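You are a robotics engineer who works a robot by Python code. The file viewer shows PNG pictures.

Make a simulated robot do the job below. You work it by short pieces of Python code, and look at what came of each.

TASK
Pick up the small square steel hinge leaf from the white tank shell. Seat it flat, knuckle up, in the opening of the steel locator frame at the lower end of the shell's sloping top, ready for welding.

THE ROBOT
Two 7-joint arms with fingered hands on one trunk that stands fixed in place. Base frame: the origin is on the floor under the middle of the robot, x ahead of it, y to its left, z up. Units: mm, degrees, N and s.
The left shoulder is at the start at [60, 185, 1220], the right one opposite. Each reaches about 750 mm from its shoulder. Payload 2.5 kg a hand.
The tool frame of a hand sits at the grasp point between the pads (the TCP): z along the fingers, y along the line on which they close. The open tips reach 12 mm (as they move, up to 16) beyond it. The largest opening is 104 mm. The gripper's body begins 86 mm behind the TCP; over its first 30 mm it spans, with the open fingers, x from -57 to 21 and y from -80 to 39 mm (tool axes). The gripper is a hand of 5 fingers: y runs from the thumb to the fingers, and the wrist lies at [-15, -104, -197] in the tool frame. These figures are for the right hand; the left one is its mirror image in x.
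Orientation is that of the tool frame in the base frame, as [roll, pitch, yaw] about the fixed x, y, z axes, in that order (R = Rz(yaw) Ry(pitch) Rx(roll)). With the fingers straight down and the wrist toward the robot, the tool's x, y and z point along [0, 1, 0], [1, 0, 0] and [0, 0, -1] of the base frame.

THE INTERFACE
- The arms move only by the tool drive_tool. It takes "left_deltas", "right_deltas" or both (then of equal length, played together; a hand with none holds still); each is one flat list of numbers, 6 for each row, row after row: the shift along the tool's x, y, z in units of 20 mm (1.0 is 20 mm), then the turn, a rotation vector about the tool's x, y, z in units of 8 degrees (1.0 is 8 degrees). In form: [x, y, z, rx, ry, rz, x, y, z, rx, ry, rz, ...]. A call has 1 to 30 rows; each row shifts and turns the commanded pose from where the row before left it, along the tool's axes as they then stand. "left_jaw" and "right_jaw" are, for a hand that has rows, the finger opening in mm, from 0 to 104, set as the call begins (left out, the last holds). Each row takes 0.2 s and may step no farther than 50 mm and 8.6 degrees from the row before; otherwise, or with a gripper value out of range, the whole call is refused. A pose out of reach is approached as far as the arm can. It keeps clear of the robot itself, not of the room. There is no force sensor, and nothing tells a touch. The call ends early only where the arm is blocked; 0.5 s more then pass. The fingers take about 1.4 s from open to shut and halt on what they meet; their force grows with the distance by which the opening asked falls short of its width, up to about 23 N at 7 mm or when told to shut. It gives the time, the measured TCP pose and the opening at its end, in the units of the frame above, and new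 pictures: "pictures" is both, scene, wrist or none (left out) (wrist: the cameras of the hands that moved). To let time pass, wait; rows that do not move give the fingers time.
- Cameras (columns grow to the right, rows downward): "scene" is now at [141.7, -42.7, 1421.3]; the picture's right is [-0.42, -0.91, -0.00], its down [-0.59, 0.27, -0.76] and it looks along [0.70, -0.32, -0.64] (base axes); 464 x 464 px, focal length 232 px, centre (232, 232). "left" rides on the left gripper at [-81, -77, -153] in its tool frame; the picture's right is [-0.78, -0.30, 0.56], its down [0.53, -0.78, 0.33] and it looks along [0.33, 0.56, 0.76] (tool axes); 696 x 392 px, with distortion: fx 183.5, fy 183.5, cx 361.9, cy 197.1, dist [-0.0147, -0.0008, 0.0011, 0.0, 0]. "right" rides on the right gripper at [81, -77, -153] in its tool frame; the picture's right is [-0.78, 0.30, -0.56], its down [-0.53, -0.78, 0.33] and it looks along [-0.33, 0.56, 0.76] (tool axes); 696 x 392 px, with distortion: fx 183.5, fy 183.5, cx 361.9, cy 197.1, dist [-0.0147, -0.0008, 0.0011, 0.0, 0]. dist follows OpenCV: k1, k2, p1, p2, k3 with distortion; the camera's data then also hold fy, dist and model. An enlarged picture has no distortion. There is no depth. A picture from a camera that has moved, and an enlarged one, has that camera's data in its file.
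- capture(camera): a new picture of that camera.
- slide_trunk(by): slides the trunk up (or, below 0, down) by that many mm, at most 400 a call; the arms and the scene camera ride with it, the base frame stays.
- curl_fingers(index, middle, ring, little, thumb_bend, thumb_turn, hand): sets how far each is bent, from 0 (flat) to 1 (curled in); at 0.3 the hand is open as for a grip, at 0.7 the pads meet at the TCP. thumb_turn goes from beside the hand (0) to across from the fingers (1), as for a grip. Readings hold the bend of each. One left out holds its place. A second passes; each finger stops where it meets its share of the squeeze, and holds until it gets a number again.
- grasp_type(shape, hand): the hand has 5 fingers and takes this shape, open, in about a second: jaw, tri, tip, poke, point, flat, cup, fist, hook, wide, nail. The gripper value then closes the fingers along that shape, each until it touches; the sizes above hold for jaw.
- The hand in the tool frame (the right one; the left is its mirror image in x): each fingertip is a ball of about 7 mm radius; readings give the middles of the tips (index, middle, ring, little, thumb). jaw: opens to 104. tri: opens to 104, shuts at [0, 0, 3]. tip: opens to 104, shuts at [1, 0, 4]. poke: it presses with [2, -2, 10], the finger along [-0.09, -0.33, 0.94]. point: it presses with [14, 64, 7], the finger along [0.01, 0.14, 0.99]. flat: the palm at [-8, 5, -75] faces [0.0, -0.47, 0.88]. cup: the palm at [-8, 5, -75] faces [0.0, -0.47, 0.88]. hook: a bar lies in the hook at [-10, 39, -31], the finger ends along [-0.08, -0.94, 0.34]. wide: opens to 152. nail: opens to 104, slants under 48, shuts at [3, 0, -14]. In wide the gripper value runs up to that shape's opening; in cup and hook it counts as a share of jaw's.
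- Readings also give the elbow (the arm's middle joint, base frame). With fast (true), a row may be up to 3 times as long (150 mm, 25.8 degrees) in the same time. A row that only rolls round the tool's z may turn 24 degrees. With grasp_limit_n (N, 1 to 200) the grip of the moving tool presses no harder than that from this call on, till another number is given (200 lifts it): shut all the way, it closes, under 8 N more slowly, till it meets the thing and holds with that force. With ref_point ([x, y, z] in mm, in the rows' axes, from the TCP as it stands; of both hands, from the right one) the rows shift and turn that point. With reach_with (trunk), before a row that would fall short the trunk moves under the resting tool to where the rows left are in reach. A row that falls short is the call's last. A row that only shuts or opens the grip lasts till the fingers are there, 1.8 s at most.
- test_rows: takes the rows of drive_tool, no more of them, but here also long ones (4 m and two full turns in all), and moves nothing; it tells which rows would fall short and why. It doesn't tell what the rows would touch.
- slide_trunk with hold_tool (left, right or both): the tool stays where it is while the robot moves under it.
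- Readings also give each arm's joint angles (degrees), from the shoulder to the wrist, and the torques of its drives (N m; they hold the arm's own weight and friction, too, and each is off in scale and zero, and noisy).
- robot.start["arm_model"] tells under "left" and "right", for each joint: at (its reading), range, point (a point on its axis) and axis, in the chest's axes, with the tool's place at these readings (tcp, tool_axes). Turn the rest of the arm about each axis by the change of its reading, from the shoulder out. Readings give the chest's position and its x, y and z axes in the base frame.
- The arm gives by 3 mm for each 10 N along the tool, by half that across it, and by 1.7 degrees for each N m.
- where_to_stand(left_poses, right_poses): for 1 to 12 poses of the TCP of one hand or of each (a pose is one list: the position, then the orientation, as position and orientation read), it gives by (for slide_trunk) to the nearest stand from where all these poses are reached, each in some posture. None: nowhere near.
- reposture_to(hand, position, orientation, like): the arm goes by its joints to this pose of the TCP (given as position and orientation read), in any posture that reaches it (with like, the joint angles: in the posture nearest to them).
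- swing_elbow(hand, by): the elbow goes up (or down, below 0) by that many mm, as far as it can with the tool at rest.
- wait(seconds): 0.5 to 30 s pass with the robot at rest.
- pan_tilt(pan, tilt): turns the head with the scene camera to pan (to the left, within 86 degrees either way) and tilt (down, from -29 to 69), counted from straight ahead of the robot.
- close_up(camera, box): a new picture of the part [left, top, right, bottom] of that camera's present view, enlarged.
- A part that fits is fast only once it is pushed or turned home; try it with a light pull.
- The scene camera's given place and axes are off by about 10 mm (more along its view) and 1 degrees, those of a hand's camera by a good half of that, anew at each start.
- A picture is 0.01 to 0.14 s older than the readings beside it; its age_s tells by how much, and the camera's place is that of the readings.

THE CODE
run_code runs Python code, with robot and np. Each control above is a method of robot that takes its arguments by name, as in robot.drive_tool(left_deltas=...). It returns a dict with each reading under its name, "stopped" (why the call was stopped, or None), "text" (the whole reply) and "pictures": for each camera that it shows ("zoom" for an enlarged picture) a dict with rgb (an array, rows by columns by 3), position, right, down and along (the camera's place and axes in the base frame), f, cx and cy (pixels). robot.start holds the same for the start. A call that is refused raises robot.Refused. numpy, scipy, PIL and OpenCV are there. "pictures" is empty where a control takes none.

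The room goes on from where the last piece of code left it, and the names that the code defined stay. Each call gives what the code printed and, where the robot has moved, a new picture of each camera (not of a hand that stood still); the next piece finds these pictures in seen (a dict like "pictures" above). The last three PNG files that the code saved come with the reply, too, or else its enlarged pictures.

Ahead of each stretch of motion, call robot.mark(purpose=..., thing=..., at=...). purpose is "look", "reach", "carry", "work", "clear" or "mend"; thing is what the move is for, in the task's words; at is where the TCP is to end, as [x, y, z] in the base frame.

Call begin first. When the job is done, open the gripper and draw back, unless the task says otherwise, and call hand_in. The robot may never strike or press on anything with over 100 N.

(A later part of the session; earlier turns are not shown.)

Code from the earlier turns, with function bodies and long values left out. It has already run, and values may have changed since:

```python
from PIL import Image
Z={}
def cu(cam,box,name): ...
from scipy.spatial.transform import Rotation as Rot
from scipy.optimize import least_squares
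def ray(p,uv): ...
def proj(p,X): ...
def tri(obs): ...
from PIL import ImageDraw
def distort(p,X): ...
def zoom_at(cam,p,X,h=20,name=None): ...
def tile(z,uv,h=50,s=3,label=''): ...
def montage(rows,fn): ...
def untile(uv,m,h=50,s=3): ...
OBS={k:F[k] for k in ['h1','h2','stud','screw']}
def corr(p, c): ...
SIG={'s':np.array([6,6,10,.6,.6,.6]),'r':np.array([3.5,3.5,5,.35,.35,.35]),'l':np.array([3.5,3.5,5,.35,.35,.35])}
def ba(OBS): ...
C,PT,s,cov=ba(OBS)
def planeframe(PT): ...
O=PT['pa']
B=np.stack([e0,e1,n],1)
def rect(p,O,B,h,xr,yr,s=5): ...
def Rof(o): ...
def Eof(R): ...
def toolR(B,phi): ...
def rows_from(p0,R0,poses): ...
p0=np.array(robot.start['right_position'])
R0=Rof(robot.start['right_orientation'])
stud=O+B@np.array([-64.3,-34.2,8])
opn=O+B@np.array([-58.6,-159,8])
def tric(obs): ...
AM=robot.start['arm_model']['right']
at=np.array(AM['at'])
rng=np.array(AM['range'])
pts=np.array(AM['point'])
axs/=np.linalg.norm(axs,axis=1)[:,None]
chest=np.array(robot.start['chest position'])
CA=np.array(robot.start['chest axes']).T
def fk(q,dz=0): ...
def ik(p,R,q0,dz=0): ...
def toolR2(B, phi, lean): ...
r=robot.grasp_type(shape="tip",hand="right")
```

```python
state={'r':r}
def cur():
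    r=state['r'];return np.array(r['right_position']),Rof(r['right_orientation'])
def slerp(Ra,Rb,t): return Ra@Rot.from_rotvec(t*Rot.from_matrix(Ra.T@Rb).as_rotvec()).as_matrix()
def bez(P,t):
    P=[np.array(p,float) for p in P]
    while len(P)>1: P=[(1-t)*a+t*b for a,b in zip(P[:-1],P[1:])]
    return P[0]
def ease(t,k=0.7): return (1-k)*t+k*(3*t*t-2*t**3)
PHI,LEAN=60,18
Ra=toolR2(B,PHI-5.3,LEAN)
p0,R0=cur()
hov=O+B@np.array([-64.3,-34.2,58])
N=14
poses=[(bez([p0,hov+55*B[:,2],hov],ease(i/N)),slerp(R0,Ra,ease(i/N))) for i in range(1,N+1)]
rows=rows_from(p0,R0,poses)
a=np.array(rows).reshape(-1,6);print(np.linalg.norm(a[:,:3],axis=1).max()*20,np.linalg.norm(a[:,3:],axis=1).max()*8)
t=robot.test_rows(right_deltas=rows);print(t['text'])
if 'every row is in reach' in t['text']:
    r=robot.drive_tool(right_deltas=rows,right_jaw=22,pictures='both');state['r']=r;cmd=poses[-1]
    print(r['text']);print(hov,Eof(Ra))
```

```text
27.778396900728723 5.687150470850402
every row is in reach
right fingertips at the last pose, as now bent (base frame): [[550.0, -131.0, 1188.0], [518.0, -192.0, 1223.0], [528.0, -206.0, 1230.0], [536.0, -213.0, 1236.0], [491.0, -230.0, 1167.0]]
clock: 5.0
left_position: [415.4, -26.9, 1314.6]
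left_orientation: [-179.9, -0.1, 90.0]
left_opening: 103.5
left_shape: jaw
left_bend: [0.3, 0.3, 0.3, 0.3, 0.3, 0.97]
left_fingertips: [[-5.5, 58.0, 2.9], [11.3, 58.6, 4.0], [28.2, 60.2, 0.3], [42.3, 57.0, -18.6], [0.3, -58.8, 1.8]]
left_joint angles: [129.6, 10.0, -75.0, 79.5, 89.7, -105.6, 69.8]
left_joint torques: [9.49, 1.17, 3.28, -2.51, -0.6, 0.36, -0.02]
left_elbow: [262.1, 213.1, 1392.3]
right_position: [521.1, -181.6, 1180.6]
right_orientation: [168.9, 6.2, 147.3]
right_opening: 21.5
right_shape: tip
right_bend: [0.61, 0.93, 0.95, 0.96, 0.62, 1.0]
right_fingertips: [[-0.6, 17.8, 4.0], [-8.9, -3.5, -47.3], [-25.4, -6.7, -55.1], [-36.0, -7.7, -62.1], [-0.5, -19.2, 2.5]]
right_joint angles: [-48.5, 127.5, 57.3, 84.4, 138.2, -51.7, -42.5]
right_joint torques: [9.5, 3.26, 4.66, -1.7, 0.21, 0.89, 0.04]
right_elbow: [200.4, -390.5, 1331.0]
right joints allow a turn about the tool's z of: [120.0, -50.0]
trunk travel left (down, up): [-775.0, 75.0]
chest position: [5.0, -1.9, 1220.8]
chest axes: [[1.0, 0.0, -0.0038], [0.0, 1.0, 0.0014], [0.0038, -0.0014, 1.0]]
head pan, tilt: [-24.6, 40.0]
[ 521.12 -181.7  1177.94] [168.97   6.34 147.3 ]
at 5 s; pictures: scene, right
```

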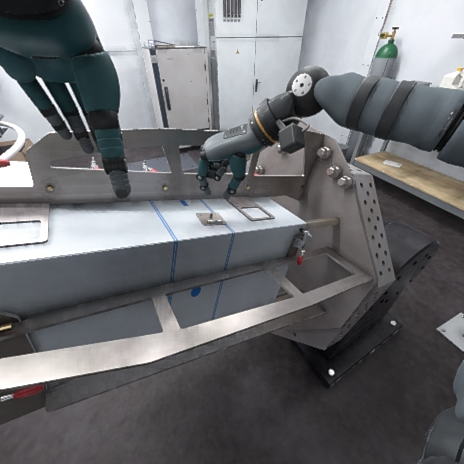

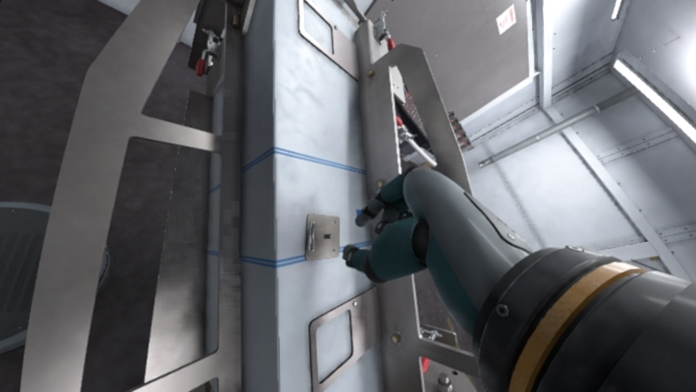

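```python
P1={'right':r['pictures']['right'],'scene':r['pictures']['scene'],'left':robot.capture(camera='left')['pictures']['left']}
print({k:(v['position'],v['along']) for k,v in P1.items()})
cu('right',[290,195,400,285],'Ra')
cu('scene',[180,160,255,235],'Sa')
cu('left',[420,100,530,190],'La')
```

```text
{'right': (array([ 384.9, -221. , 1306.1]), array([ 0.71,  0.37, -0.6 ])), 'scene': (array([ 143.2,  -42.2, 1421.1]), array([ 0.69, -0.32, -0.65])), 'left': (array([ 337.2, -109.8, 1466.4]), array([ 0.55,  0.34, -0.76]))}
Ra (390, 696, 3) {'position': array([ 384.9, -221. , 1306.1]), 'right': array([ 0.69, -0.23,  0.68]), 'down': array([ 0.12, -0.9 , -0.42]), 'along': array([ 0.71,  0.37, -0.6 ]), 'f': 790.7, 'cx': 421.2, 'cy': 9.1, 'age_s': 0.022}
Sa (464, 464, 3) {'position': array([ 143.2,  -42.2, 1421.1]), 'right': array([-0.42, -0.91,  0.  ]), 'down': array([-0.59,  0.27, -0.76]), 'along': array([ 0.69, -0.32, -0.65]), 'f': 1438.6, 'cx': 321.7, 'cy': 445.4, 'age_s': 0.031}
La (390, 696, 3) {'position': array([ 337.2, -109.8, 1466.4]), 'right': array([-0.3 , -0.78, -0.56]), 'down': array([-0.78,  0.53, -0.33]), 'along': array([ 0.55,  0.34, -0.76]), 'f': 775.8, 'cx': -137.5, 'cy': 419.7, 'age_s': 0.041}
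at 5 s; pictures: Ra.png, Sa.png, La.png
```

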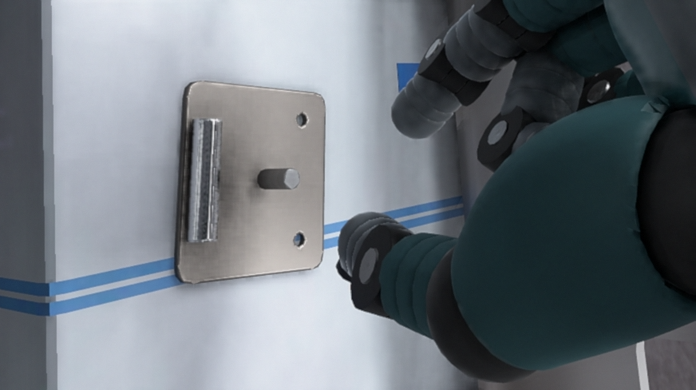

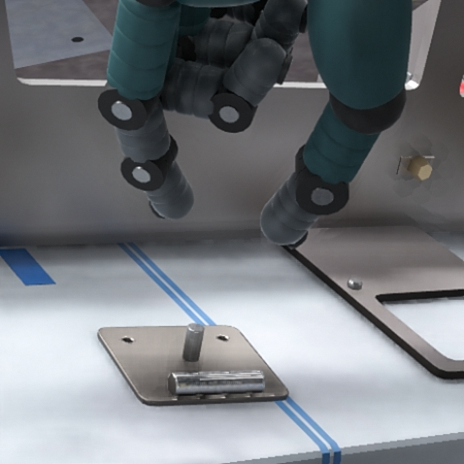

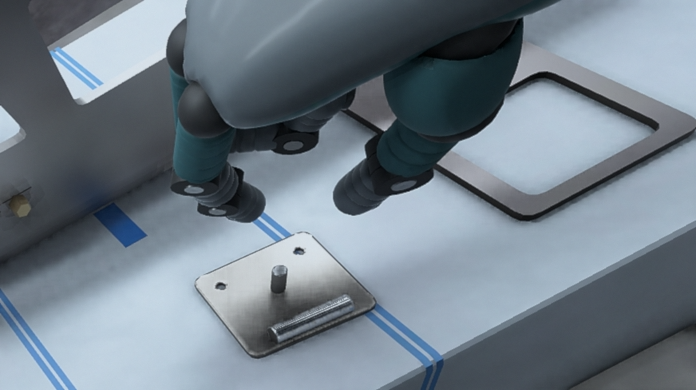

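```python
G1={};tiles=[]
for k in ['h1','h2','stud','screw','bolt','boltA','t1a','t1b','t2a','t2b','pa']:
    nm='R_'+k
    z=zoom_at('right',corr(P1['right'],C['r']),PT[k],h=20,name=nm)
    q=proj(corr(z,C['r']),PT[k]);G1[k]=(nm,q)
    tiles.append(tile(z,q,h=75,s=2,label=nm))
montage([tiles[:4],tiles[4:8],tiles[8:]],'m1.png')
```

```text
at 5 s; pictures: m1.png
```

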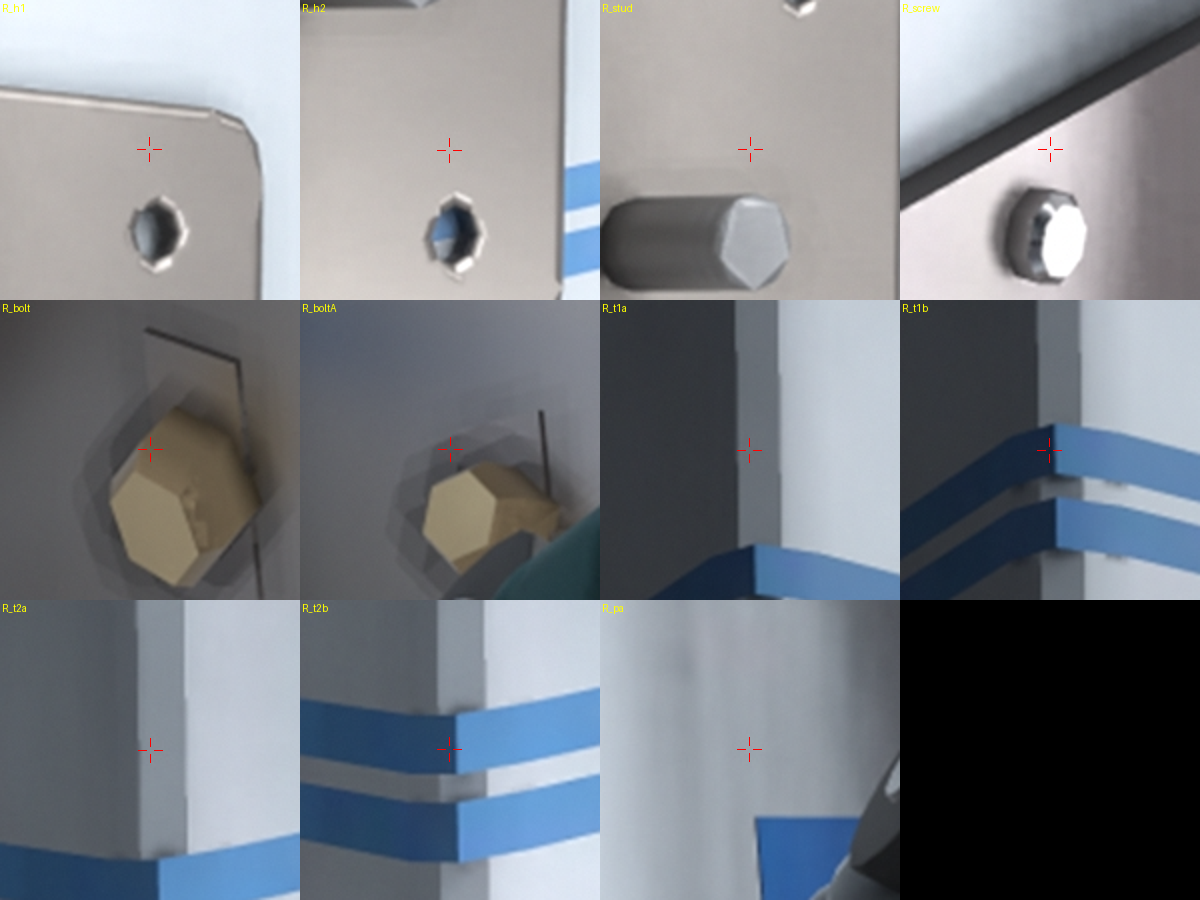

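```python
pk={'h1':(158,234),'h2':(456,235),'stud':(755,242),'bolt':(155,528),'boltA':(461,515),'t1a':(755,544),'t1b':(1057,547),'t2a':(158,860),'t2b':(458,862),'pa':(756,817)}
OBS2={k:list(v) for k,v in OBS.items()}
for k,m in pk.items():
    nm,q=G1[k];OBS2[k].append((nm,untile(q,m,h=75,s=2)))
p1,R1=cur()
tipsT=np.array(r['right_fingertips'])[[0,4]]
tipsW=p1+tipsT@R1.T
GT={};rows=[]
for j,t in enumerate(['ix','th']):
    row=[]
    for c,cam in zip('SRL',['scene','right','left']):
        nm=c+'_'+t
        z=zoom_at(cam,corr(P1[cam],C[c.lower()]),tipsW[j],h=25,name=nm)
        q=proj(corr(z,C[c.lower()]),tipsW[j]);GT[nm]=q
        im=tile(z,q,h=100,s=2,label=nm)
        rad=2*7*z['f']/((tipsW[j]-z['position'])@z['along'])
        ImageDraw.Draw(im).ellipse([200-rad,200-rad,200+rad,200+rad],outline=(255,255,0))
        row.append(im)
    rows.append(row)
montage(rows,'m1.png')
```

```text
at 5 s; pictures: m1.png
```

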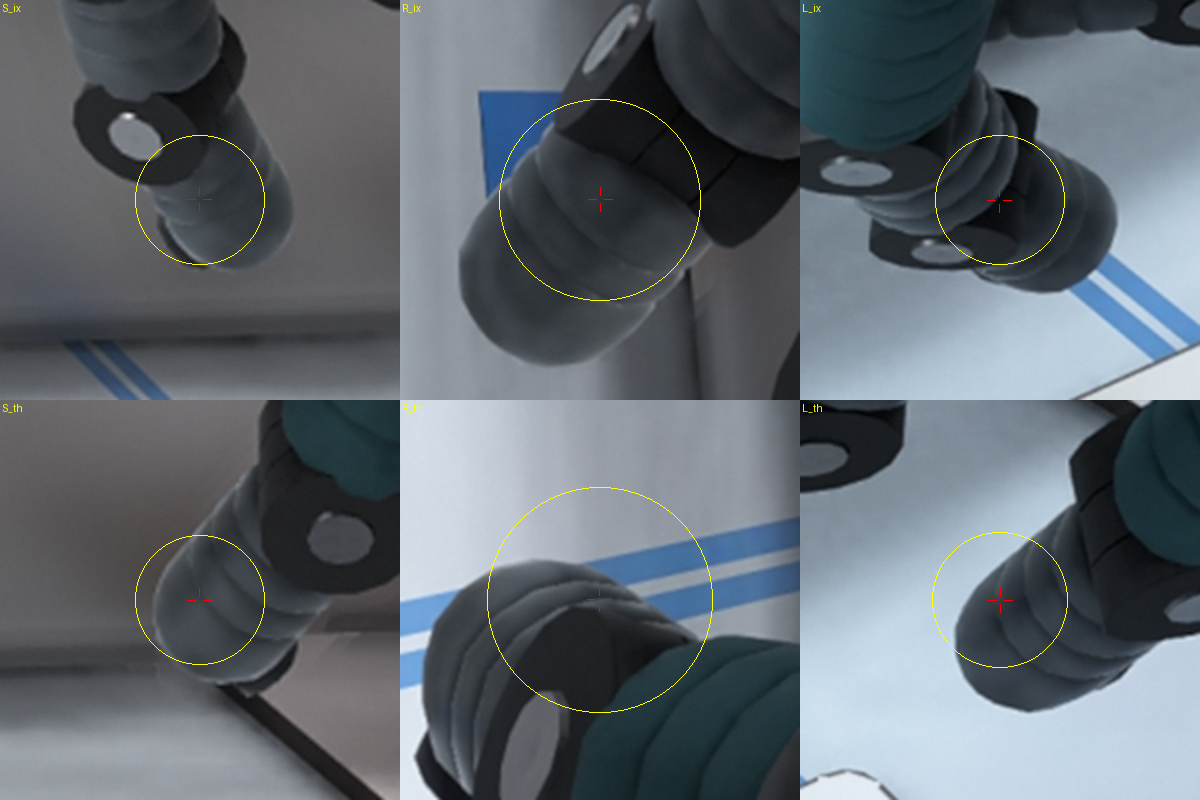

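```python
tp={'S_ix':(232,208),'S_th':(220,619),'R_ix':(554,270),'R_th':(535,672),'L_ix':(1048,222),'L_th':(1026,640)}
KN=[]
for nm,m in tp.items():
    KN.append((nm,untile(GT[nm],m,h=100,s=2),tipsW[0 if nm.endswith('ix') else 1]))
def view(n): return n[0]
def ba2(OBS,KN,views='srlSRL'):
    keys=list(OBS);nv=len(views)
    x0=np.concatenate([np.zeros(18+6*nv)]+[tri(OBS[k])[0] for k in keys]);o=18+6*nv
    VS=np.array([.4,.4,.4,.06,.06,.06])
    def res(x):
        C=dict(zip('srl',x[:18].reshape(3,6)));V=dict(zip(views,x[18:o].reshape(nv,6)))
        r=[C[c]/SIG[c] for c in 'srl']+[V[v]/VS for v in views]
        for i,k in enumerate(keys):
            X=x[o+3*i:o+3+3*i]
            for n,uv in OBS[k]:
                p=corr(Z[n],C[n[0].lower()]+V[n[0]]); r.append((proj(p,X)-uv)/p['f']*1800/(1.5 if k!='screw' else 3))
        for n,uv,X in KN:
            p=corr(Z[n],C[n[0].lower()]+V[n[0]]); r.append((proj(p,X)-uv)/p['f']*np.linalg.norm(X-p['position'])/0.6)
        return np.concatenate(r)
    s=least_squares(res,x0)
    C=dict(zip('srl',s.x[:18].reshape(3,6)));V=dict(zip(views,s.x[18:o].reshape(nv,6)));PT={k:s.x[o+3*i:o+3+3*i] for i,k in enumerate(keys)}
    cov=np.linalg.inv(s.jac.T@s.jac)
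    print(C);print(V);print('cost',s.cost,'max',np.abs(s.fun[o:]).max(),'tips',s.fun[-2*len(KN):]*0.6)
    for i,(k,v) in enumerate(PT.items()): print(k,v,np.sqrt(np.diag(cov))[o+3*i:o+3+3*i])
    return C,V,PT
# tie the second scene/left views with the leaf features
OBS2['h1']+=[('Sa',(128,340)),('La',(220,286))]
OBS2['h2']+=[('Sa',(223,338)),('La',(299,251))]
OBS2['stud']+=[('Sa',(195.5,326.5)),('La',(280,270))]
C,V,PT=ba2(OBS2,KN)
e1,n=planeframe(PT);e0=np.cross(e1,n);O=PT['pa'];B=np.stack([e0,e1,n],1);print(B.T,np.degrees(np.arccos(n[2])))
for k,v in PT.items(): print(k,(v-O)@B)
```

```text
{'s': array([-1.5 , -0.73,  1.97, -0.32,  0.17,  0.36]), 'r': array([ 5.02, -3.47, -2.47,  0.48, -0.26, -0.47]), 'l': array([ 1.96, -4.23,  8.05, -0.02, -0.25, -0.33])}
{'s': array([ 0.02, -0.03,  0.02,  0.  ,  0.  ,  0.01]), 'r': array([ 0.06,  0.15, -0.35,  0.  , -0.01, -0.01]), 'l': array([ 0.04, -0.05,  0.1 , -0.01, -0.01, -0.  ]), 'S': array([-0.02,  0.03, -0.01, -0.  , -0.  , -0.01]), 'R': array([ 0.  , -0.19,  0.34,  0.01, -0.  , -0.  ]), 'L': array([-0.01, -0.  , -0.05,  0.01,  0.  , -0.01])}
cost 27.429743000769104 max 3.100924973176949 tips [-1.05  0.5   0.39 -0.43  0.15 -0.43  0.46  0.7  -1.86  1.2   1.7  -0.54]
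h1 [ 538.94 -149.57 1124.82] [0.71 0.3  0.85]
h2 [ 538.09 -184.18 1115.51] [0.75 0.3  0.92]
stud [ 525.23 -170.25 1133.14] [0.66 0.27 0.81]
screw [ 572.54 -253.63 1098.82] [1.67 0.79 1.97]
boltA [ 608.47  -97.86 1166.51] [1.07 0.53 0.87]
bolt [ 627.65 -314.34 1104.61] [1.69 0.87 1.6 ]
t1a [ 453.43  -74.29 1150.25] [0.57 0.47 0.81]
t1b [ 454.05  -81.26 1148.21] [0.57 0.45 0.81]
t2a [ 463.69 -188.93 1117.52] [0.6  0.32 0.98]
t2b [ 464.36 -195.91 1115.39] [0.61 0.33 1.01]
cu [ 484.07 -403.63 1057.25] [1.33 1.35 2.15]
cl [ 482.5  -403.71 1055.35] [1.33 1.35 2.17]
pa [ 585.45 -126.91 1125.87] [0.99 0.44 1.  ]
[[ 0.99  0.1  -0.05]
 [-0.09  0.96  0.27]
 [ 0.08 -0.27  0.96]] 16.253265900091563
h1 [-48.51 -17.99   1.29]
h2 [-52.47 -53.61   1.55]
stud [-64.74 -34.32  13.69]
screw [ -24.63 -127.68    6.92]
boltA [23.68 37.   33.11]
bolt [  23.41 -188.97   33.22]
t1a [-126.9    68.45   -1.41]
t1b [-126.91   61.16   -1.45]
t2a [-126.95  -51.21   -1.3 ]
t2b [-126.9   -58.54   -1.41]
cu [-125.94 -275.14   -0.  ]
cl [-127.4  -275.59   -1.93]
pa [0. 0. 0.]
at 5 s; pictures: none, as the robot has not moved
```

```python
cu('right',[295,207,351,267],'R1')
cu('right',[295,295,385,392],'R2')
for t in ['ix','th']:
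    A=np.zeros((3,3));b=np.zeros(3)
    for n_,uv,X in KN:
        if n_.endswith(t):
            o,d=ray(corr(Z[n_],C[n_[0].lower()]+V[n_[0]]),uv);M=np.eye(3)-np.outer(d,d);A+=M;b+=M@o
    print(t,(np.linalg.solve(A,b)-p1)@R1)
def cam(n): return corr(Z[n],C[n[0].lower()]+V[n[0]])
ims=[rect(cam(c+'1'),O,B,1.5,(-100,-25),(-72,3),s=4) for c in 'srlR']
ims2=[rect(cam(c+'2'),O,B,4,(-105,-20),(-198,-123),s=4) for c in 'srlR']
Image.fromarray(np.vstack([np.hstack(ims),np.hstack(ims2)])).save('m1.png')
```

```text
R1 (390, 696, 3) {'position': array([ 384.9, -221. , 1306.1]), 'right': array([ 0.69, -0.23,  0.68]), 'down': array([ 0.12, -0.9 , -0.42]), 'along': array([ 0.71,  0.37, -0.6 ]), 'f': 1186.2, 'cx': 600.0, 'cy': -63.8, 'age_s': 0.022}
R2 (390, 696, 3) {'position': array([ 384.9, -221. , 1306.1]), 'right': array([ 0.69, -0.23,  0.68]), 'down': array([ 0.12, -0.9 , -0.42]), 'along': array([ 0.71,  0.37, -0.6 ]), 'f': 713.7, 'cx': 434.8, 'cy': -381.7, 'age_s': 0.022}
ix [-0.4  16.62  2.76]
th [ -0.41 -18.51   3.24]
at 5 s; pictures: R1.png, R2.png, m1.png
```

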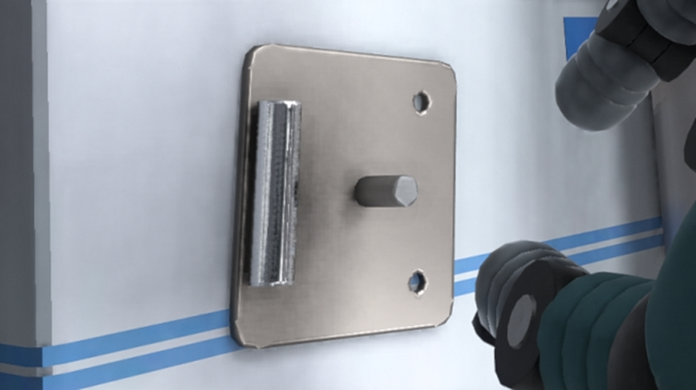

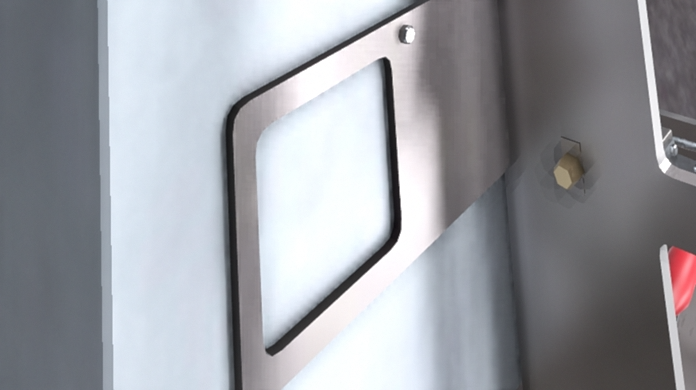

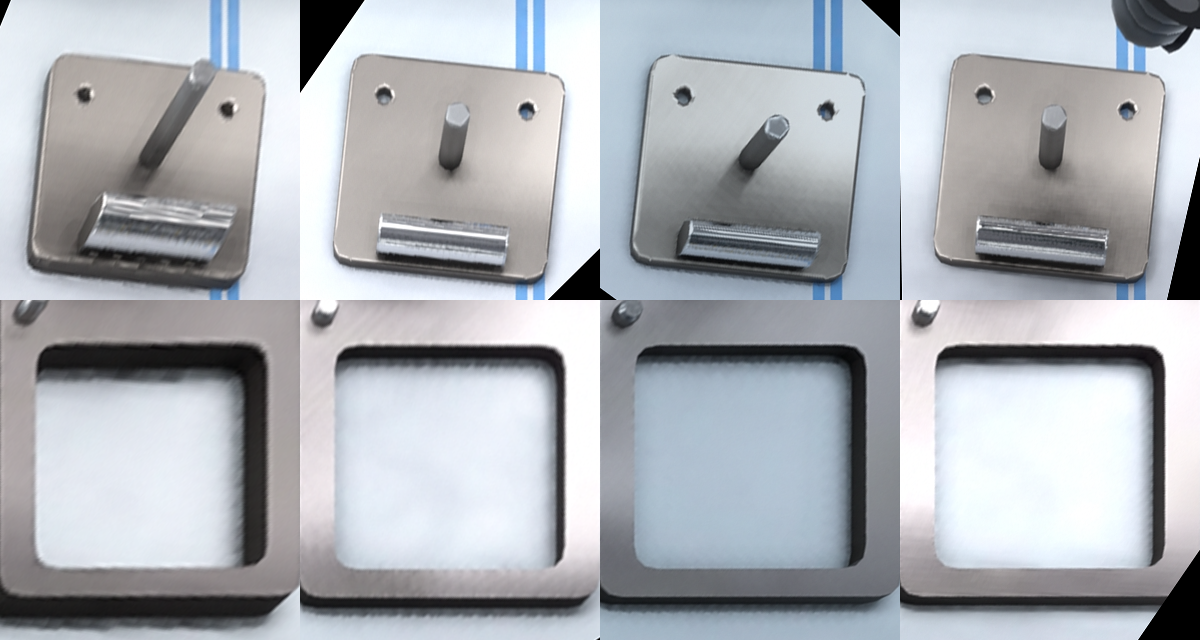

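```python
from scipy.ndimage import map_coordinates,gaussian_filter1d
def gray(p): return p['rgb'].astype(float).mean(2)
def find_edge(p,g,X,tdir,ndir,pol,w=1.2,al=1.5):
    # pol=+1: brighter toward +ndir
    s=np.linspace(-w,w,49);a=np.linspace(-al,al,7)
    Q=X+s[:,None,None]*ndir+a[None,:,None]*tdir
    uv=proj(p,Q)-0.5
    H,W=g.shape
    if uv.min()<1 or uv[...,0].max()>W-2 or uv[...,1].max()>H-2: return None
    pr=map_coordinates(g,[uv[...,1],uv[...,0]],order=1).mean(1)
    d=gaussian_filter1d(pr,2,order=1,mode='nearest')
    d=d*pol if pol else np.abs(d)
    i=d.argmax()
    if i<2 or i>46 or d[i]<1.0: return None
    off=0.5*(d[i-1]-d[i+1])/(d[i-1]-2*d[i]+d[i+1])
    return proj(p,X+(s[i]+off*(s[1]-s[0]))*ndir)
SIDES=[(np.array([1,0,0.]),np.array([0,1,0.]),0),(np.array([-1,0,0.]),np.array([0,1,0.]),0),(np.array([0,1,0.]),np.array([1,0,0.]),1),(np.array([0,-1,0.]),np.array([1,0,0.]),1)]
def Rz(a): return Rot.from_euler('z',a,degrees=True).as_matrix()
def lineres(p,X,t,uv):
    o,d=ray(p,uv);m=np.cross(d,t);m/=np.linalg.norm(m);return (X-o)@m
O0,B0=O.copy(),B.copy()
def unpack(x):
    Bp=B0@Rot.from_rotvec([x[0],x[1],0],degrees=True).as_matrix();Op=O0+B0@np.array([-60,-100,x[2]])
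    L=(Op+Bp@np.array([x[3],x[4],0]),Bp@Rz(x[5]),x[6:8],x[8])
    Fm=(Op+Bp@np.array([x[9],x[10],0]),Bp@Rz(x[11]),x[12:14],x[14])
    return Op,Bp,L,Fm
def mpt(M,si,u,top):
    c,R,h,t=M;nn,tt,ax=SIDES[si]
    return c+R@(nn*h[ax]+tt*u+np.array([0,0,t*top])),R@tt,R@nn
x=np.array([0,0,-0.7, -4.5,66,-5.5,26,26.7,2.4, 0.5,-60.6,0,28,28.7,4.5])
for it,w in enumerate([1.5,0.9,0.7]):
    Op,Bp,L,Fm=unpack(x);E=[]
    for v in 'srlR':
        p=cam(v+'1');g=gray(p)
        for si in range(4):
            for u in np.linspace(-19,19,9):
                X,t,nn=mpt(L,si,u,0);vis=(p['position']-X)@nn>0;top=0 if vis else 1
                X,t,nn=mpt(L,si,u,top);uv=find_edge(p,g,X,t,nn,+1,w)
                if uv is not None:E.append((v+'1',0,si,u,top,uv))
        p=cam(v+'2');g=gray(p)
        for si in range(4):
            for u in np.linspace(-21,21,9):
                X,t,nn=mpt(Fm,si,u,1);vis=(p['position']-X)@nn<0
                for top,pol in ([(1,+1),(0,-1)] if vis else [(1,0)]):
                    X,t,nn=mpt(Fm,si,u,top);uv=find_edge(p,g,X,t,nn,pol,w)
                    if uv is not None:E.append((v+'2',1,si,u,top,uv))
    CP={n_:cam(n_) for n_ in set(e[0] for e in E)}
    def res(x):
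        Op,Bp,L,Fm=unpack(x);return np.array([lineres(CP[n_],*mpt((L,Fm)[m],si,u,top)[:2],uv) for n_,m,si,u,top,uv in E])
    s=least_squares(res,x,loss='soft_l1',f_scale=0.15);x=s.x
    print(len(E),x,np.std(s.fun),np.median(np.abs(s.fun)))
Op,Bp,L,Fm=unpack(x)
print(Bp.T)
for k,v in PT.items(): print(k,(v-L[0])@L[1])
import collections
d=collections.defaultdict(list)
for e,f in zip(E,s.fun): d[e[0],e[2],e[4]].append(f)
print({k:round(float(np.median(v)),2) for k,v in d.items()})
```

```text
318 [ -0.08  -0.21  -0.7   -4.85  65.5   -5.91  25.11  26.85   2.38   0.62 -60.38   0.05  27.72  28.96   4.84] 0.2974584048749894 0.11986250170243362
336 [  0.04  -0.15  -0.5   -5.36  65.64  -5.91  24.8   26.91   2.14   0.56 -60.31   0.09  27.74  28.98   4.82] 0.22333458258055153 0.08016177814000161
324 [  0.06  -0.17  -0.48  -5.46  65.67  -5.95  24.73  26.93   2.06   0.56 -60.3    0.08  27.72  28.98   4.84] 0.20189229453585048 0.0772035601326659
[[ 0.99  0.1  -0.05]
 [-0.09  0.96  0.28]
 [ 0.08 -0.27  0.96]]
h1 [15.17 18.02  1.65]
h2 [ 14.92 -17.83   1.96]
stud [ 0.76  0.1  14.12]
screw [ 50.3  -88.6    7.33]
boltA [81.36 80.24 33.19]
bolt [ 104.51 -144.54   33.55]
t1a [-71.77  95.86  -0.91]
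t1b [-71.02  88.61  -0.94]
t2a [-59.41 -23.17  -0.67]
t2b [-58.61 -30.45  -0.77]
cu [ -35.19 -245.78    0.88]
cl [ -36.6  -246.39   -1.05]
pa [61.55 40.94  0.19]
{('s1', 0, 1): 0.01, ('s1', 2, 0): -0.02, ('s1', 3, 1): -0.01, ('s2', 0, 1): -0.13, ('s2', 0, 0): 0.18, ('s2', 1, 1): 0.01, ('s2', 2, 1): 0.01, ('s2', 3, 1): 0.02, ('r1', 0, 1): -0.01, ('r1', 1, 0): -0.16, ('r1', 2, 1): -0.64, ('r1', 3, 1): 0.03, ('r2', 0, 1): -0.04, ('r2', 0, 0): 0.31, ('r2', 1, 1): 0.16, ('r2', 2, 1): 0.0, ('r2', 3, 1): 0.28, ('r2', 3, 0): -0.5, ('l1', 0, 1): 0.05, ('l1', 1, 0): 0.1, ('l1', 2, 0): 0.04, ('l1', 3, 1): 0.05, ('l2', 0, 1): -0.23, ('l2', 0, 0): 0.41, ('l2', 1, 1): -0.01, ('l2', 2, 1): 0.08, ('l2', 3, 1): 0.1, ('l2', 3, 0): -0.11, ('R1', 0, 1): -0.03, ('R1', 1, 0): 0.01, ('R1', 2, 1): 0.08, ('R1', 3, 1): -0.07, ('R2', 0, 1): -0.16, ('R2', 0, 0): 0.02, ('R2', 1, 1): -0.04, ('R2', 2, 1): -0.03, ('R2', 3, 1): 0.29, ('R2', 3, 0): -0.48}
at 5 s; pictures: none, as the robot has not moved
```

```python
x[3:9]=[-4.85,65.65,-5.95,25.7,26.93,2.3]
for it,w in enumerate([0.7,0.6]):
    Op,Bp,L,Fm=unpack(x);E=[]
    for v in 'srlR':
        p=cam(v+'1');g=gray(p)
        for si in range(4):
            for u in np.linspace(-19,19,9):
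                X,t,nn=mpt(L,si,u,0);vis=(p['position']-X)@nn>0;top=0 if vis else 1
                X,t,nn=mpt(L,si,u,top);uv=find_edge(p,g,X,t,nn,+1,w)
                if uv is not None:E.append((v+'1',0,si,u,top,uv))
        p=cam(v+'2');g=gray(p)
        for si in range(4):
            for u in np.linspace(-21,21,9):
                X,t,nn=mpt(Fm,si,u,1);vis=(p['position']-X)@nn<0
                for top,pol in ([(1,+1)] if vis else [(1,0)]):
                    X,t,nn=mpt(Fm,si,u,top);uv=find_edge(p,g,X,t,nn,pol,w)
                    if uv is not None:E.append((v+'2',1,si,u,top,uv))
    def res(x):
        Op,Bp,L,Fm=unpack(x);return np.array([lineres(CP[n_],*mpt((L,Fm)[m],si,u,top)[:2],uv) for n_,m,si,u,top,uv in E]+[(x[14]-4.7)*1,(PT['pa']-Op)@Bp[:,2]*2-0.4,((PT['t1a']-Op)@Bp[:,2]-(PT['t2b']-Op)@Bp[:,2])*2])
    s=least_squares(res,x,loss='soft_l1',f_scale=0.15);x=s.x
    print(len(E),x,np.std(s.fun),np.median(np.abs(s.fun)))
Op,Bp,L,Fm=unpack(x)
print(Bp.T,L[0],Fm[0])
for k,v in PT.items(): print(k,(v-L[0])@L[1])
def rr(M,h,r=4):
    c,R,hh,t=M;P=[]
    for sx,sy,a0 in [(1,1,0),(-1,1,90),(-1,-1,180),(1,-1,270)]:
        for a in np.radians(np.linspace(a0,a0+90,5)): P.append([sx*(hh[0]-r)+r*np.cos(a),sy*(hh[1]-r)+r*np.sin(a),h])
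    P.append(P[0]);return c+np.array(P)@R.T
def cyl(c,R,p0,ax,rad,ln):
    out=[];ax=np.array(ax,float);u=np.cross(ax,[1,0,0.]);u/=np.linalg.norm(u);v=np.cross(ax,u)
    for l in (0,ln):
        a=np.linspace(0,2*np.pi,17)[:,None];out.append(c+(np.array(p0)+l*ax+rad*(np.cos(a)*u+np.sin(a)*v))@R.T)
    return out
def overlay(p,curves,s=1.5):
    im=Image.fromarray(p['rgb']);im=im.resize((int(im.width*s),int(im.height*s)),Image.BICUBIC);d=ImageDraw.Draw(im)
    for cv,col in curves: d.line([tuple(q) for q in proj(p,cv)*s],fill=col)
    return im
def leafcurves(L):
    return [(rr(L,L[3]),'red'),(rr(L,0),'orange')]+[(c,'lime') for c in cyl(L[0],L[1],[0,0,L[3]],[0,0,1],2.9,12)+cyl(L[0],L[1],[-20,-16,L[3]+3.7],[0,1,0],3.7,32)]
overlay(cam('R1'),leafcurves(L)).save('m1.png');overlay(cam('l1'),leafcurves(L)).save('m2.png');overlay(cam('s1'),leafcurves(L),2).save('m3.png')
```

```text
228 [ -0.01  -0.1   -0.24  -4.65  65.62  -6.    25.67  26.98   1.82   0.6  -60.11   0.02  27.85  28.8    4.59] 0.0796737312996996 0.04794054832092134
224 [ -0.01  -0.08  -0.22  -4.65  65.62  -6.02  25.69  26.99   1.79   0.62 -60.11   0.01  27.86  28.8    4.56] 0.06749849436423579 0.045387851039172075
[[ 0.99  0.1  -0.05]
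 [-0.09  0.96  0.27]
 [ 0.08 -0.27  0.96]] [ 524.2  -166.56 1119.74] [ 540.24 -286.43 1084.97]
h1 [14.33 18.    1.51]
h2 [ 14.13 -17.85   1.77]
stud [-0.08  0.04 13.93]
screw [ 49.59 -88.59   7.09]
boltA [80.39 80.25 33.24]
bolt [ 103.83 -144.5    33.31]
t1a [-72.7   95.73  -1.07]
t1b [-71.94  88.48  -1.1 ]
t2a [-60.19 -23.28  -0.98]
t2b [-59.38 -30.56  -1.09]
cu [ -35.7  -245.86    0.28]
cl [ -37.1  -246.47   -1.65]
pa [60.68 40.97  0.16]
at 5 s; pictures: m1.png, m2.png, m3.png
```

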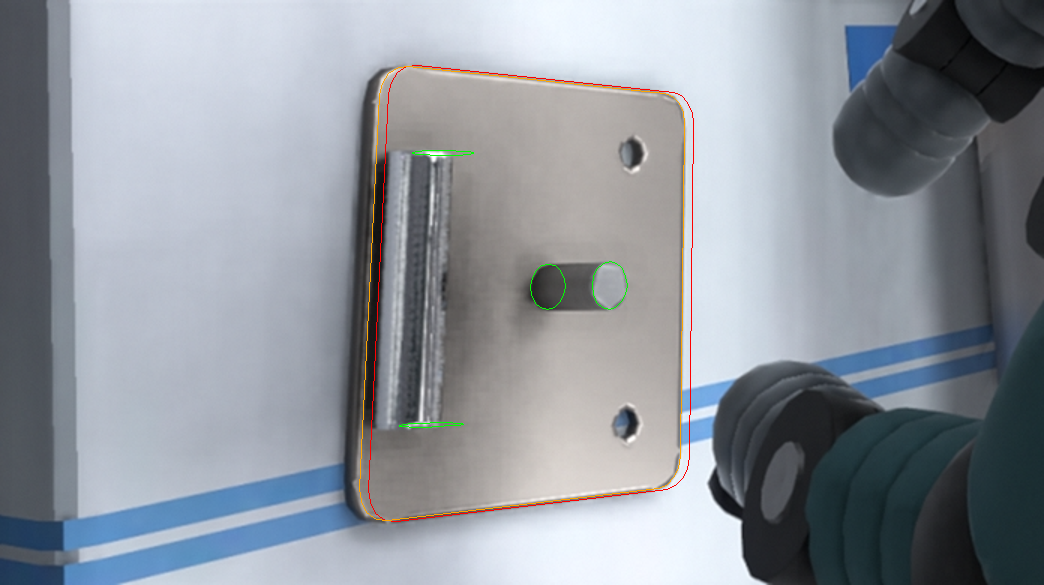

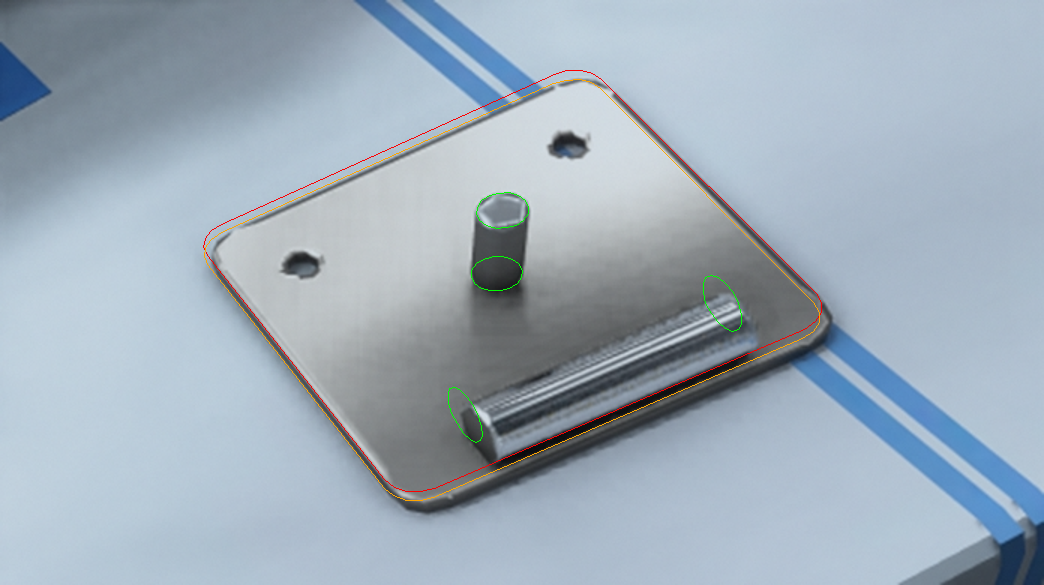

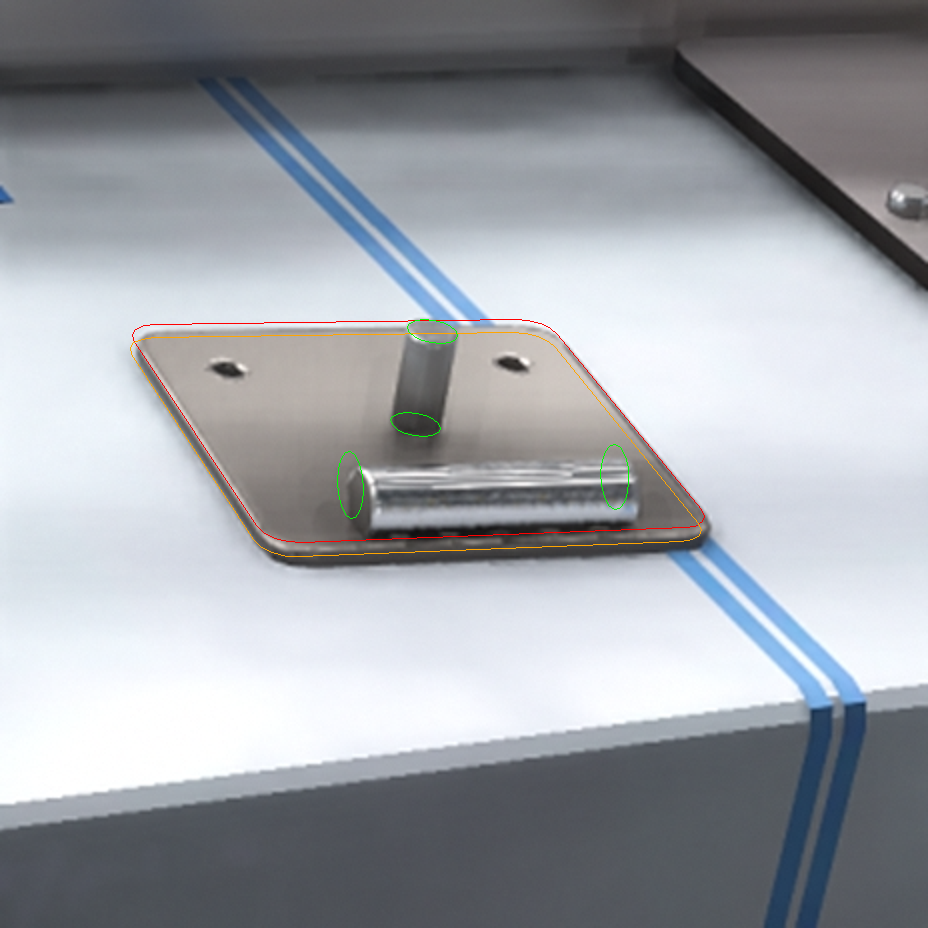

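```python
x[2:9]=[-0.5,-6.3,65.8,-6.0,26.0,26.95,2.2]
for it,w in enumerate([1.0,0.7,0.6]):
    Op,Bp,L,Fm=unpack(x);E=[]
    for v in 'srlR':
        p=cam(v+'1');g=gray(p)
        for si in range(4):
            for u in np.linspace(-19,19,9):
                X,t,nn=mpt(L,si,u,0);vis=(p['position']-X)@nn>0;top=0 if vis else 1
                X,t,nn=mpt(L,si,u,top);uv=find_edge(p,g,X,t,nn,+1,w)
                if uv is not None:E.append((v+'1',0,si,u,top,uv))
        p=cam(v+'2');g=gray(p)
        for si in range(4):
            for u in np.linspace(-21,21,9):
                X,t,nn=mpt(Fm,si,u,1);vis=(p['position']-X)@nn<0
                for top,pol in ([(1,+1)] if vis else [(1,0)]):
                    X,t,nn=mpt(Fm,si,u,top);uv=find_edge(p,g,X,t,nn,pol,w)
                    if uv is not None:E.append((v+'2',1,si,u,top,uv))
    def res(x):
        Op,Bp,L,Fm=unpack(x);return np.array([lineres(CP[n_],*mpt((L,Fm)[m],si,u,top)[:2],uv) for n_,m,si,u,top,uv in E]+[(x[14]-4.7)*1,(PT['pa']-Op)@Bp[:,2]*1-0.2,((PT['t1a']-Op)@Bp[:,2]-(PT['t2b']-Op)@Bp[:,2])*2])
    s=least_squares(res,x,loss='soft_l1',f_scale=0.15);x=s.x
    print(len(E),x,np.std(s.fun),np.median(np.abs(s.fun)))
Op,Bp,L,Fm=unpack(x)
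print(Bp.T,L[0],Fm[0])
for k,v in PT.items(): print(k,(v-L[0])@L[1])
SO=(PT['stud']-L[0])@L[1]
def leafcurves(L):
    return [(rr(L,L[3]),'red'),(rr(L,0),'orange')]+[(c,'lime') for c in cyl(L[0],L[1],[SO[0],SO[1],L[3]],[0,0,1],2.9,SO[2]-L[3])+cyl(L[0],L[1],[-21,-16,L[3]+3.5],[0,1,0],3.5,32)]
overlay(cam('R1'),leafcurves(L)).save('m1.png');overlay(cam('l1'),leafcurves(L)).save('m2.png');overlay(cam('l2'),[(rr(Fm,Fm[3]),'red'),(rr(Fm,0),'orange')]).save('m3.png')
```

```text
280 [ -0.01  -0.19  -0.34  -6.66  65.8   -5.94  25.93  26.94   2.01   0.63 -60.11   0.05  27.82  28.81   4.67] 0.1350980185142583 0.047037271750365484
268 [ -0.01  -0.19  -0.3   -6.66  65.82  -5.92  25.96  26.97   1.93   0.62 -60.11   0.06  27.82  28.8    4.64] 0.10937644702736321 0.04414230620501446
265 [ -0.    -0.19  -0.27  -6.67  65.84  -5.96  25.98  26.99   1.89   0.62 -60.11   0.06  27.81  28.8    4.62] 0.06506086000073605 0.040926738994358794
[[ 0.99  0.1  -0.05]
 [-0.09  0.96  0.27]
 [ 0.08 -0.27  0.96]] [ 522.16 -166.55 1119.86] [ 540.25 -286.42 1084.92]
h1 [16.39 17.97  1.53]
h2 [ 16.15 -17.87   1.8 ]
stud [ 1.98  0.04 13.98]
screw [ 51.54 -88.65   7.07]
boltA [82.58 80.16 33.12]
bolt [ 105.77 -144.61   33.21]
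t1a [-70.56  95.81  -0.91]
t1b [-69.81  88.55  -0.94]
t2a [-58.19 -23.22  -0.8 ]
t2b [-57.38 -30.5   -0.92]
cu [ -33.93 -245.83    0.48]
cl [ -35.34 -246.43   -1.45]
pa [62.76 40.9   0.08]
at 5 s; pictures: m1.png, m2.png, m3.png
```

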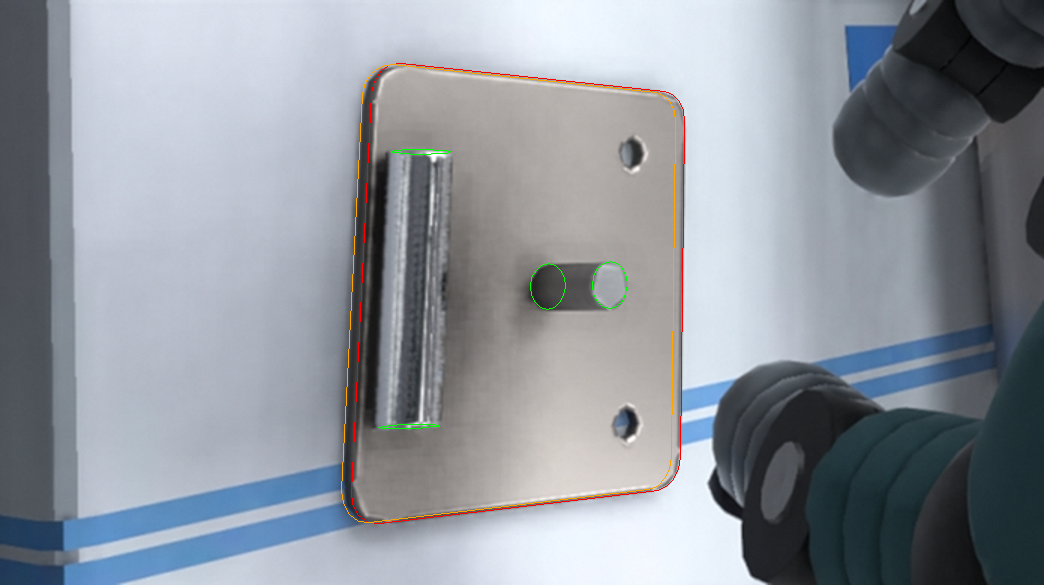

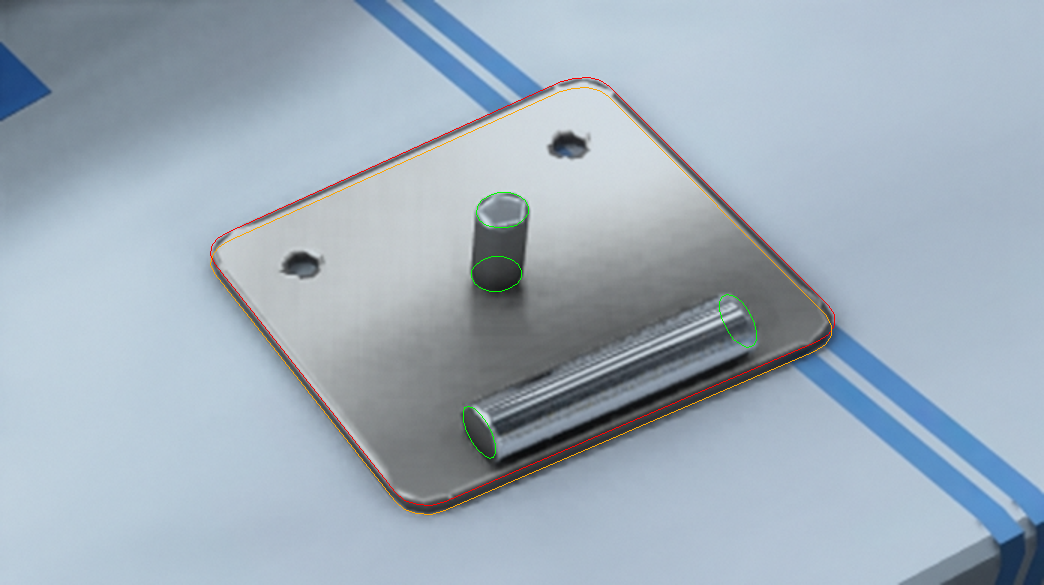

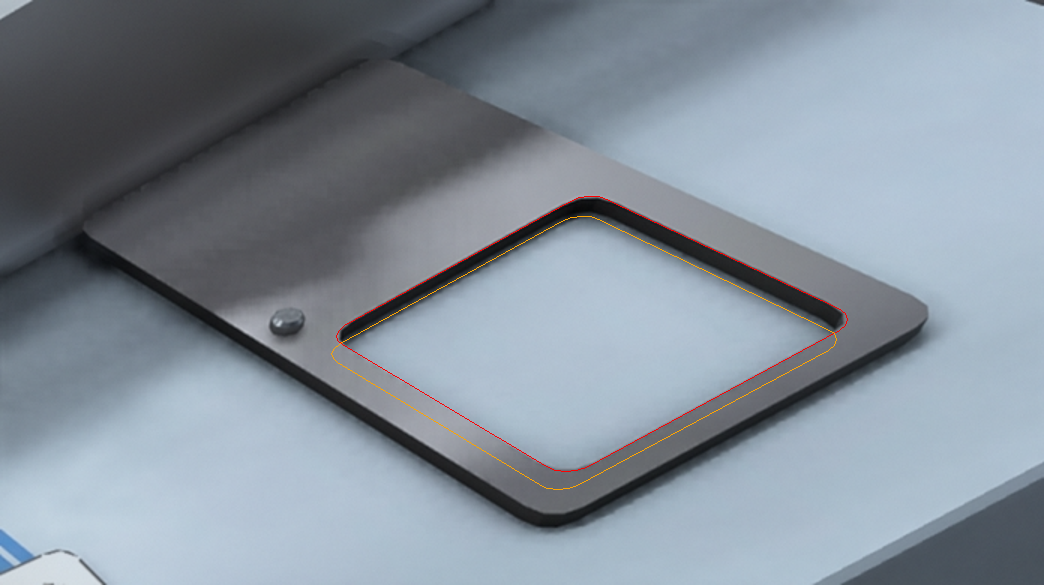

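```python
nrm=Bp[:,2]
Rg=toolR2(L[1],PHI,LEAN)
TIP=np.array([0.1,-0.7,3.4])
def grasp_p(h): return L[0]+L[1]@np.array([SO[0],SO[1],h])-Rg@TIP
p0,R0=cur()
tgt=grasp_p(13.0)
robot.mark(purpose="reach",thing="steel hinge leaf",at=[float(v) for v in grasp_p(10.3)])
N=7
poses=[(bez([p0,tgt+20*nrm,tgt+8*nrm,tgt],ease(i/N,0.5)),slerp(R0,Rg,min(1,i/4))) for i in range(1,N+1)]
rows=rows_from(p0,R0,poses)
r=robot.drive_tool(right_deltas=rows,right_jaw=15,pictures='both');state['r']=r
def report(r):
    for k in ['clock','stopped','right_position','right_orientation','right_opening','right_fingertips','right_joint angles','right_joint torques']: print(k,r[k] if k!='right_fingertips' else [r[k][0],r[k][4]])
    p,R=np.array(r['right_position']),Rof(r['right_orientation'])
    return p,R,p+np.array(r['right_fingertips'])[[0,4]]@R.T
p,R,tw=report(r);print(tgt,Eof(Rg));print('tips rel stud base',(tw-L[0])@L[1]-[SO[0],SO[1],0])
def shots(tag,X,h=(28,45,30),curves=None):
    out=[]
    for (c,cm),hh in zip(zip('SRL',['scene','right','left']),h):
        pic=robot.capture(camera=cm)['pictures'][cm]
        z=zoom_at(cm,corr(pic,C[c.lower()]+V[c]),X,h=hh,name=c+tag)
        overlay(cam(c+tag),curves(cam(c+tag)) if curves else []).save('m_'+c+'.png')
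def ballcurve(p,X,rad=7):
    d=X-p['position'];d/=np.linalg.norm(d);u=np.cross(d,[0,0,1.]);u/=np.linalg.norm(u);v=np.cross(d,u);a=np.linspace(0,2*np.pi,33)[:,None]
    return X+rad*(np.cos(a)*u+np.sin(a)*v)
shots('b',L[0]+8*nrm,curves=lambda p:leafcurves(L)+[(ballcurve(p,t),'yellow') for t in tw])
```

```text
clock 6.6
stopped None
right_position [525.2, -169.9, 1136.4]
right_orientation [168.9, 6.2, 147.3]
right_opening 14.5
right_fingertips [[0.1, 14.8, 4.0], [-0.4, -15.6, 2.7]]
right_joint angles [-53.3, 127.4, 55.8, 88.1, 136.5, -44.2, -43.1]
right_joint torques [9.35, 2.44, 4.98, -1.73, 0.23, 0.88, 0.0]
[ 524.95 -169.81 1135.66] [168.88   5.96 147.28]
tips rel stud base [[  8.1   13.45  13.18]
 [ -7.02 -12.93  14.59]]
at 7 s; pictures: scene, right, m_S.png, m_R.png, m_L.png
```

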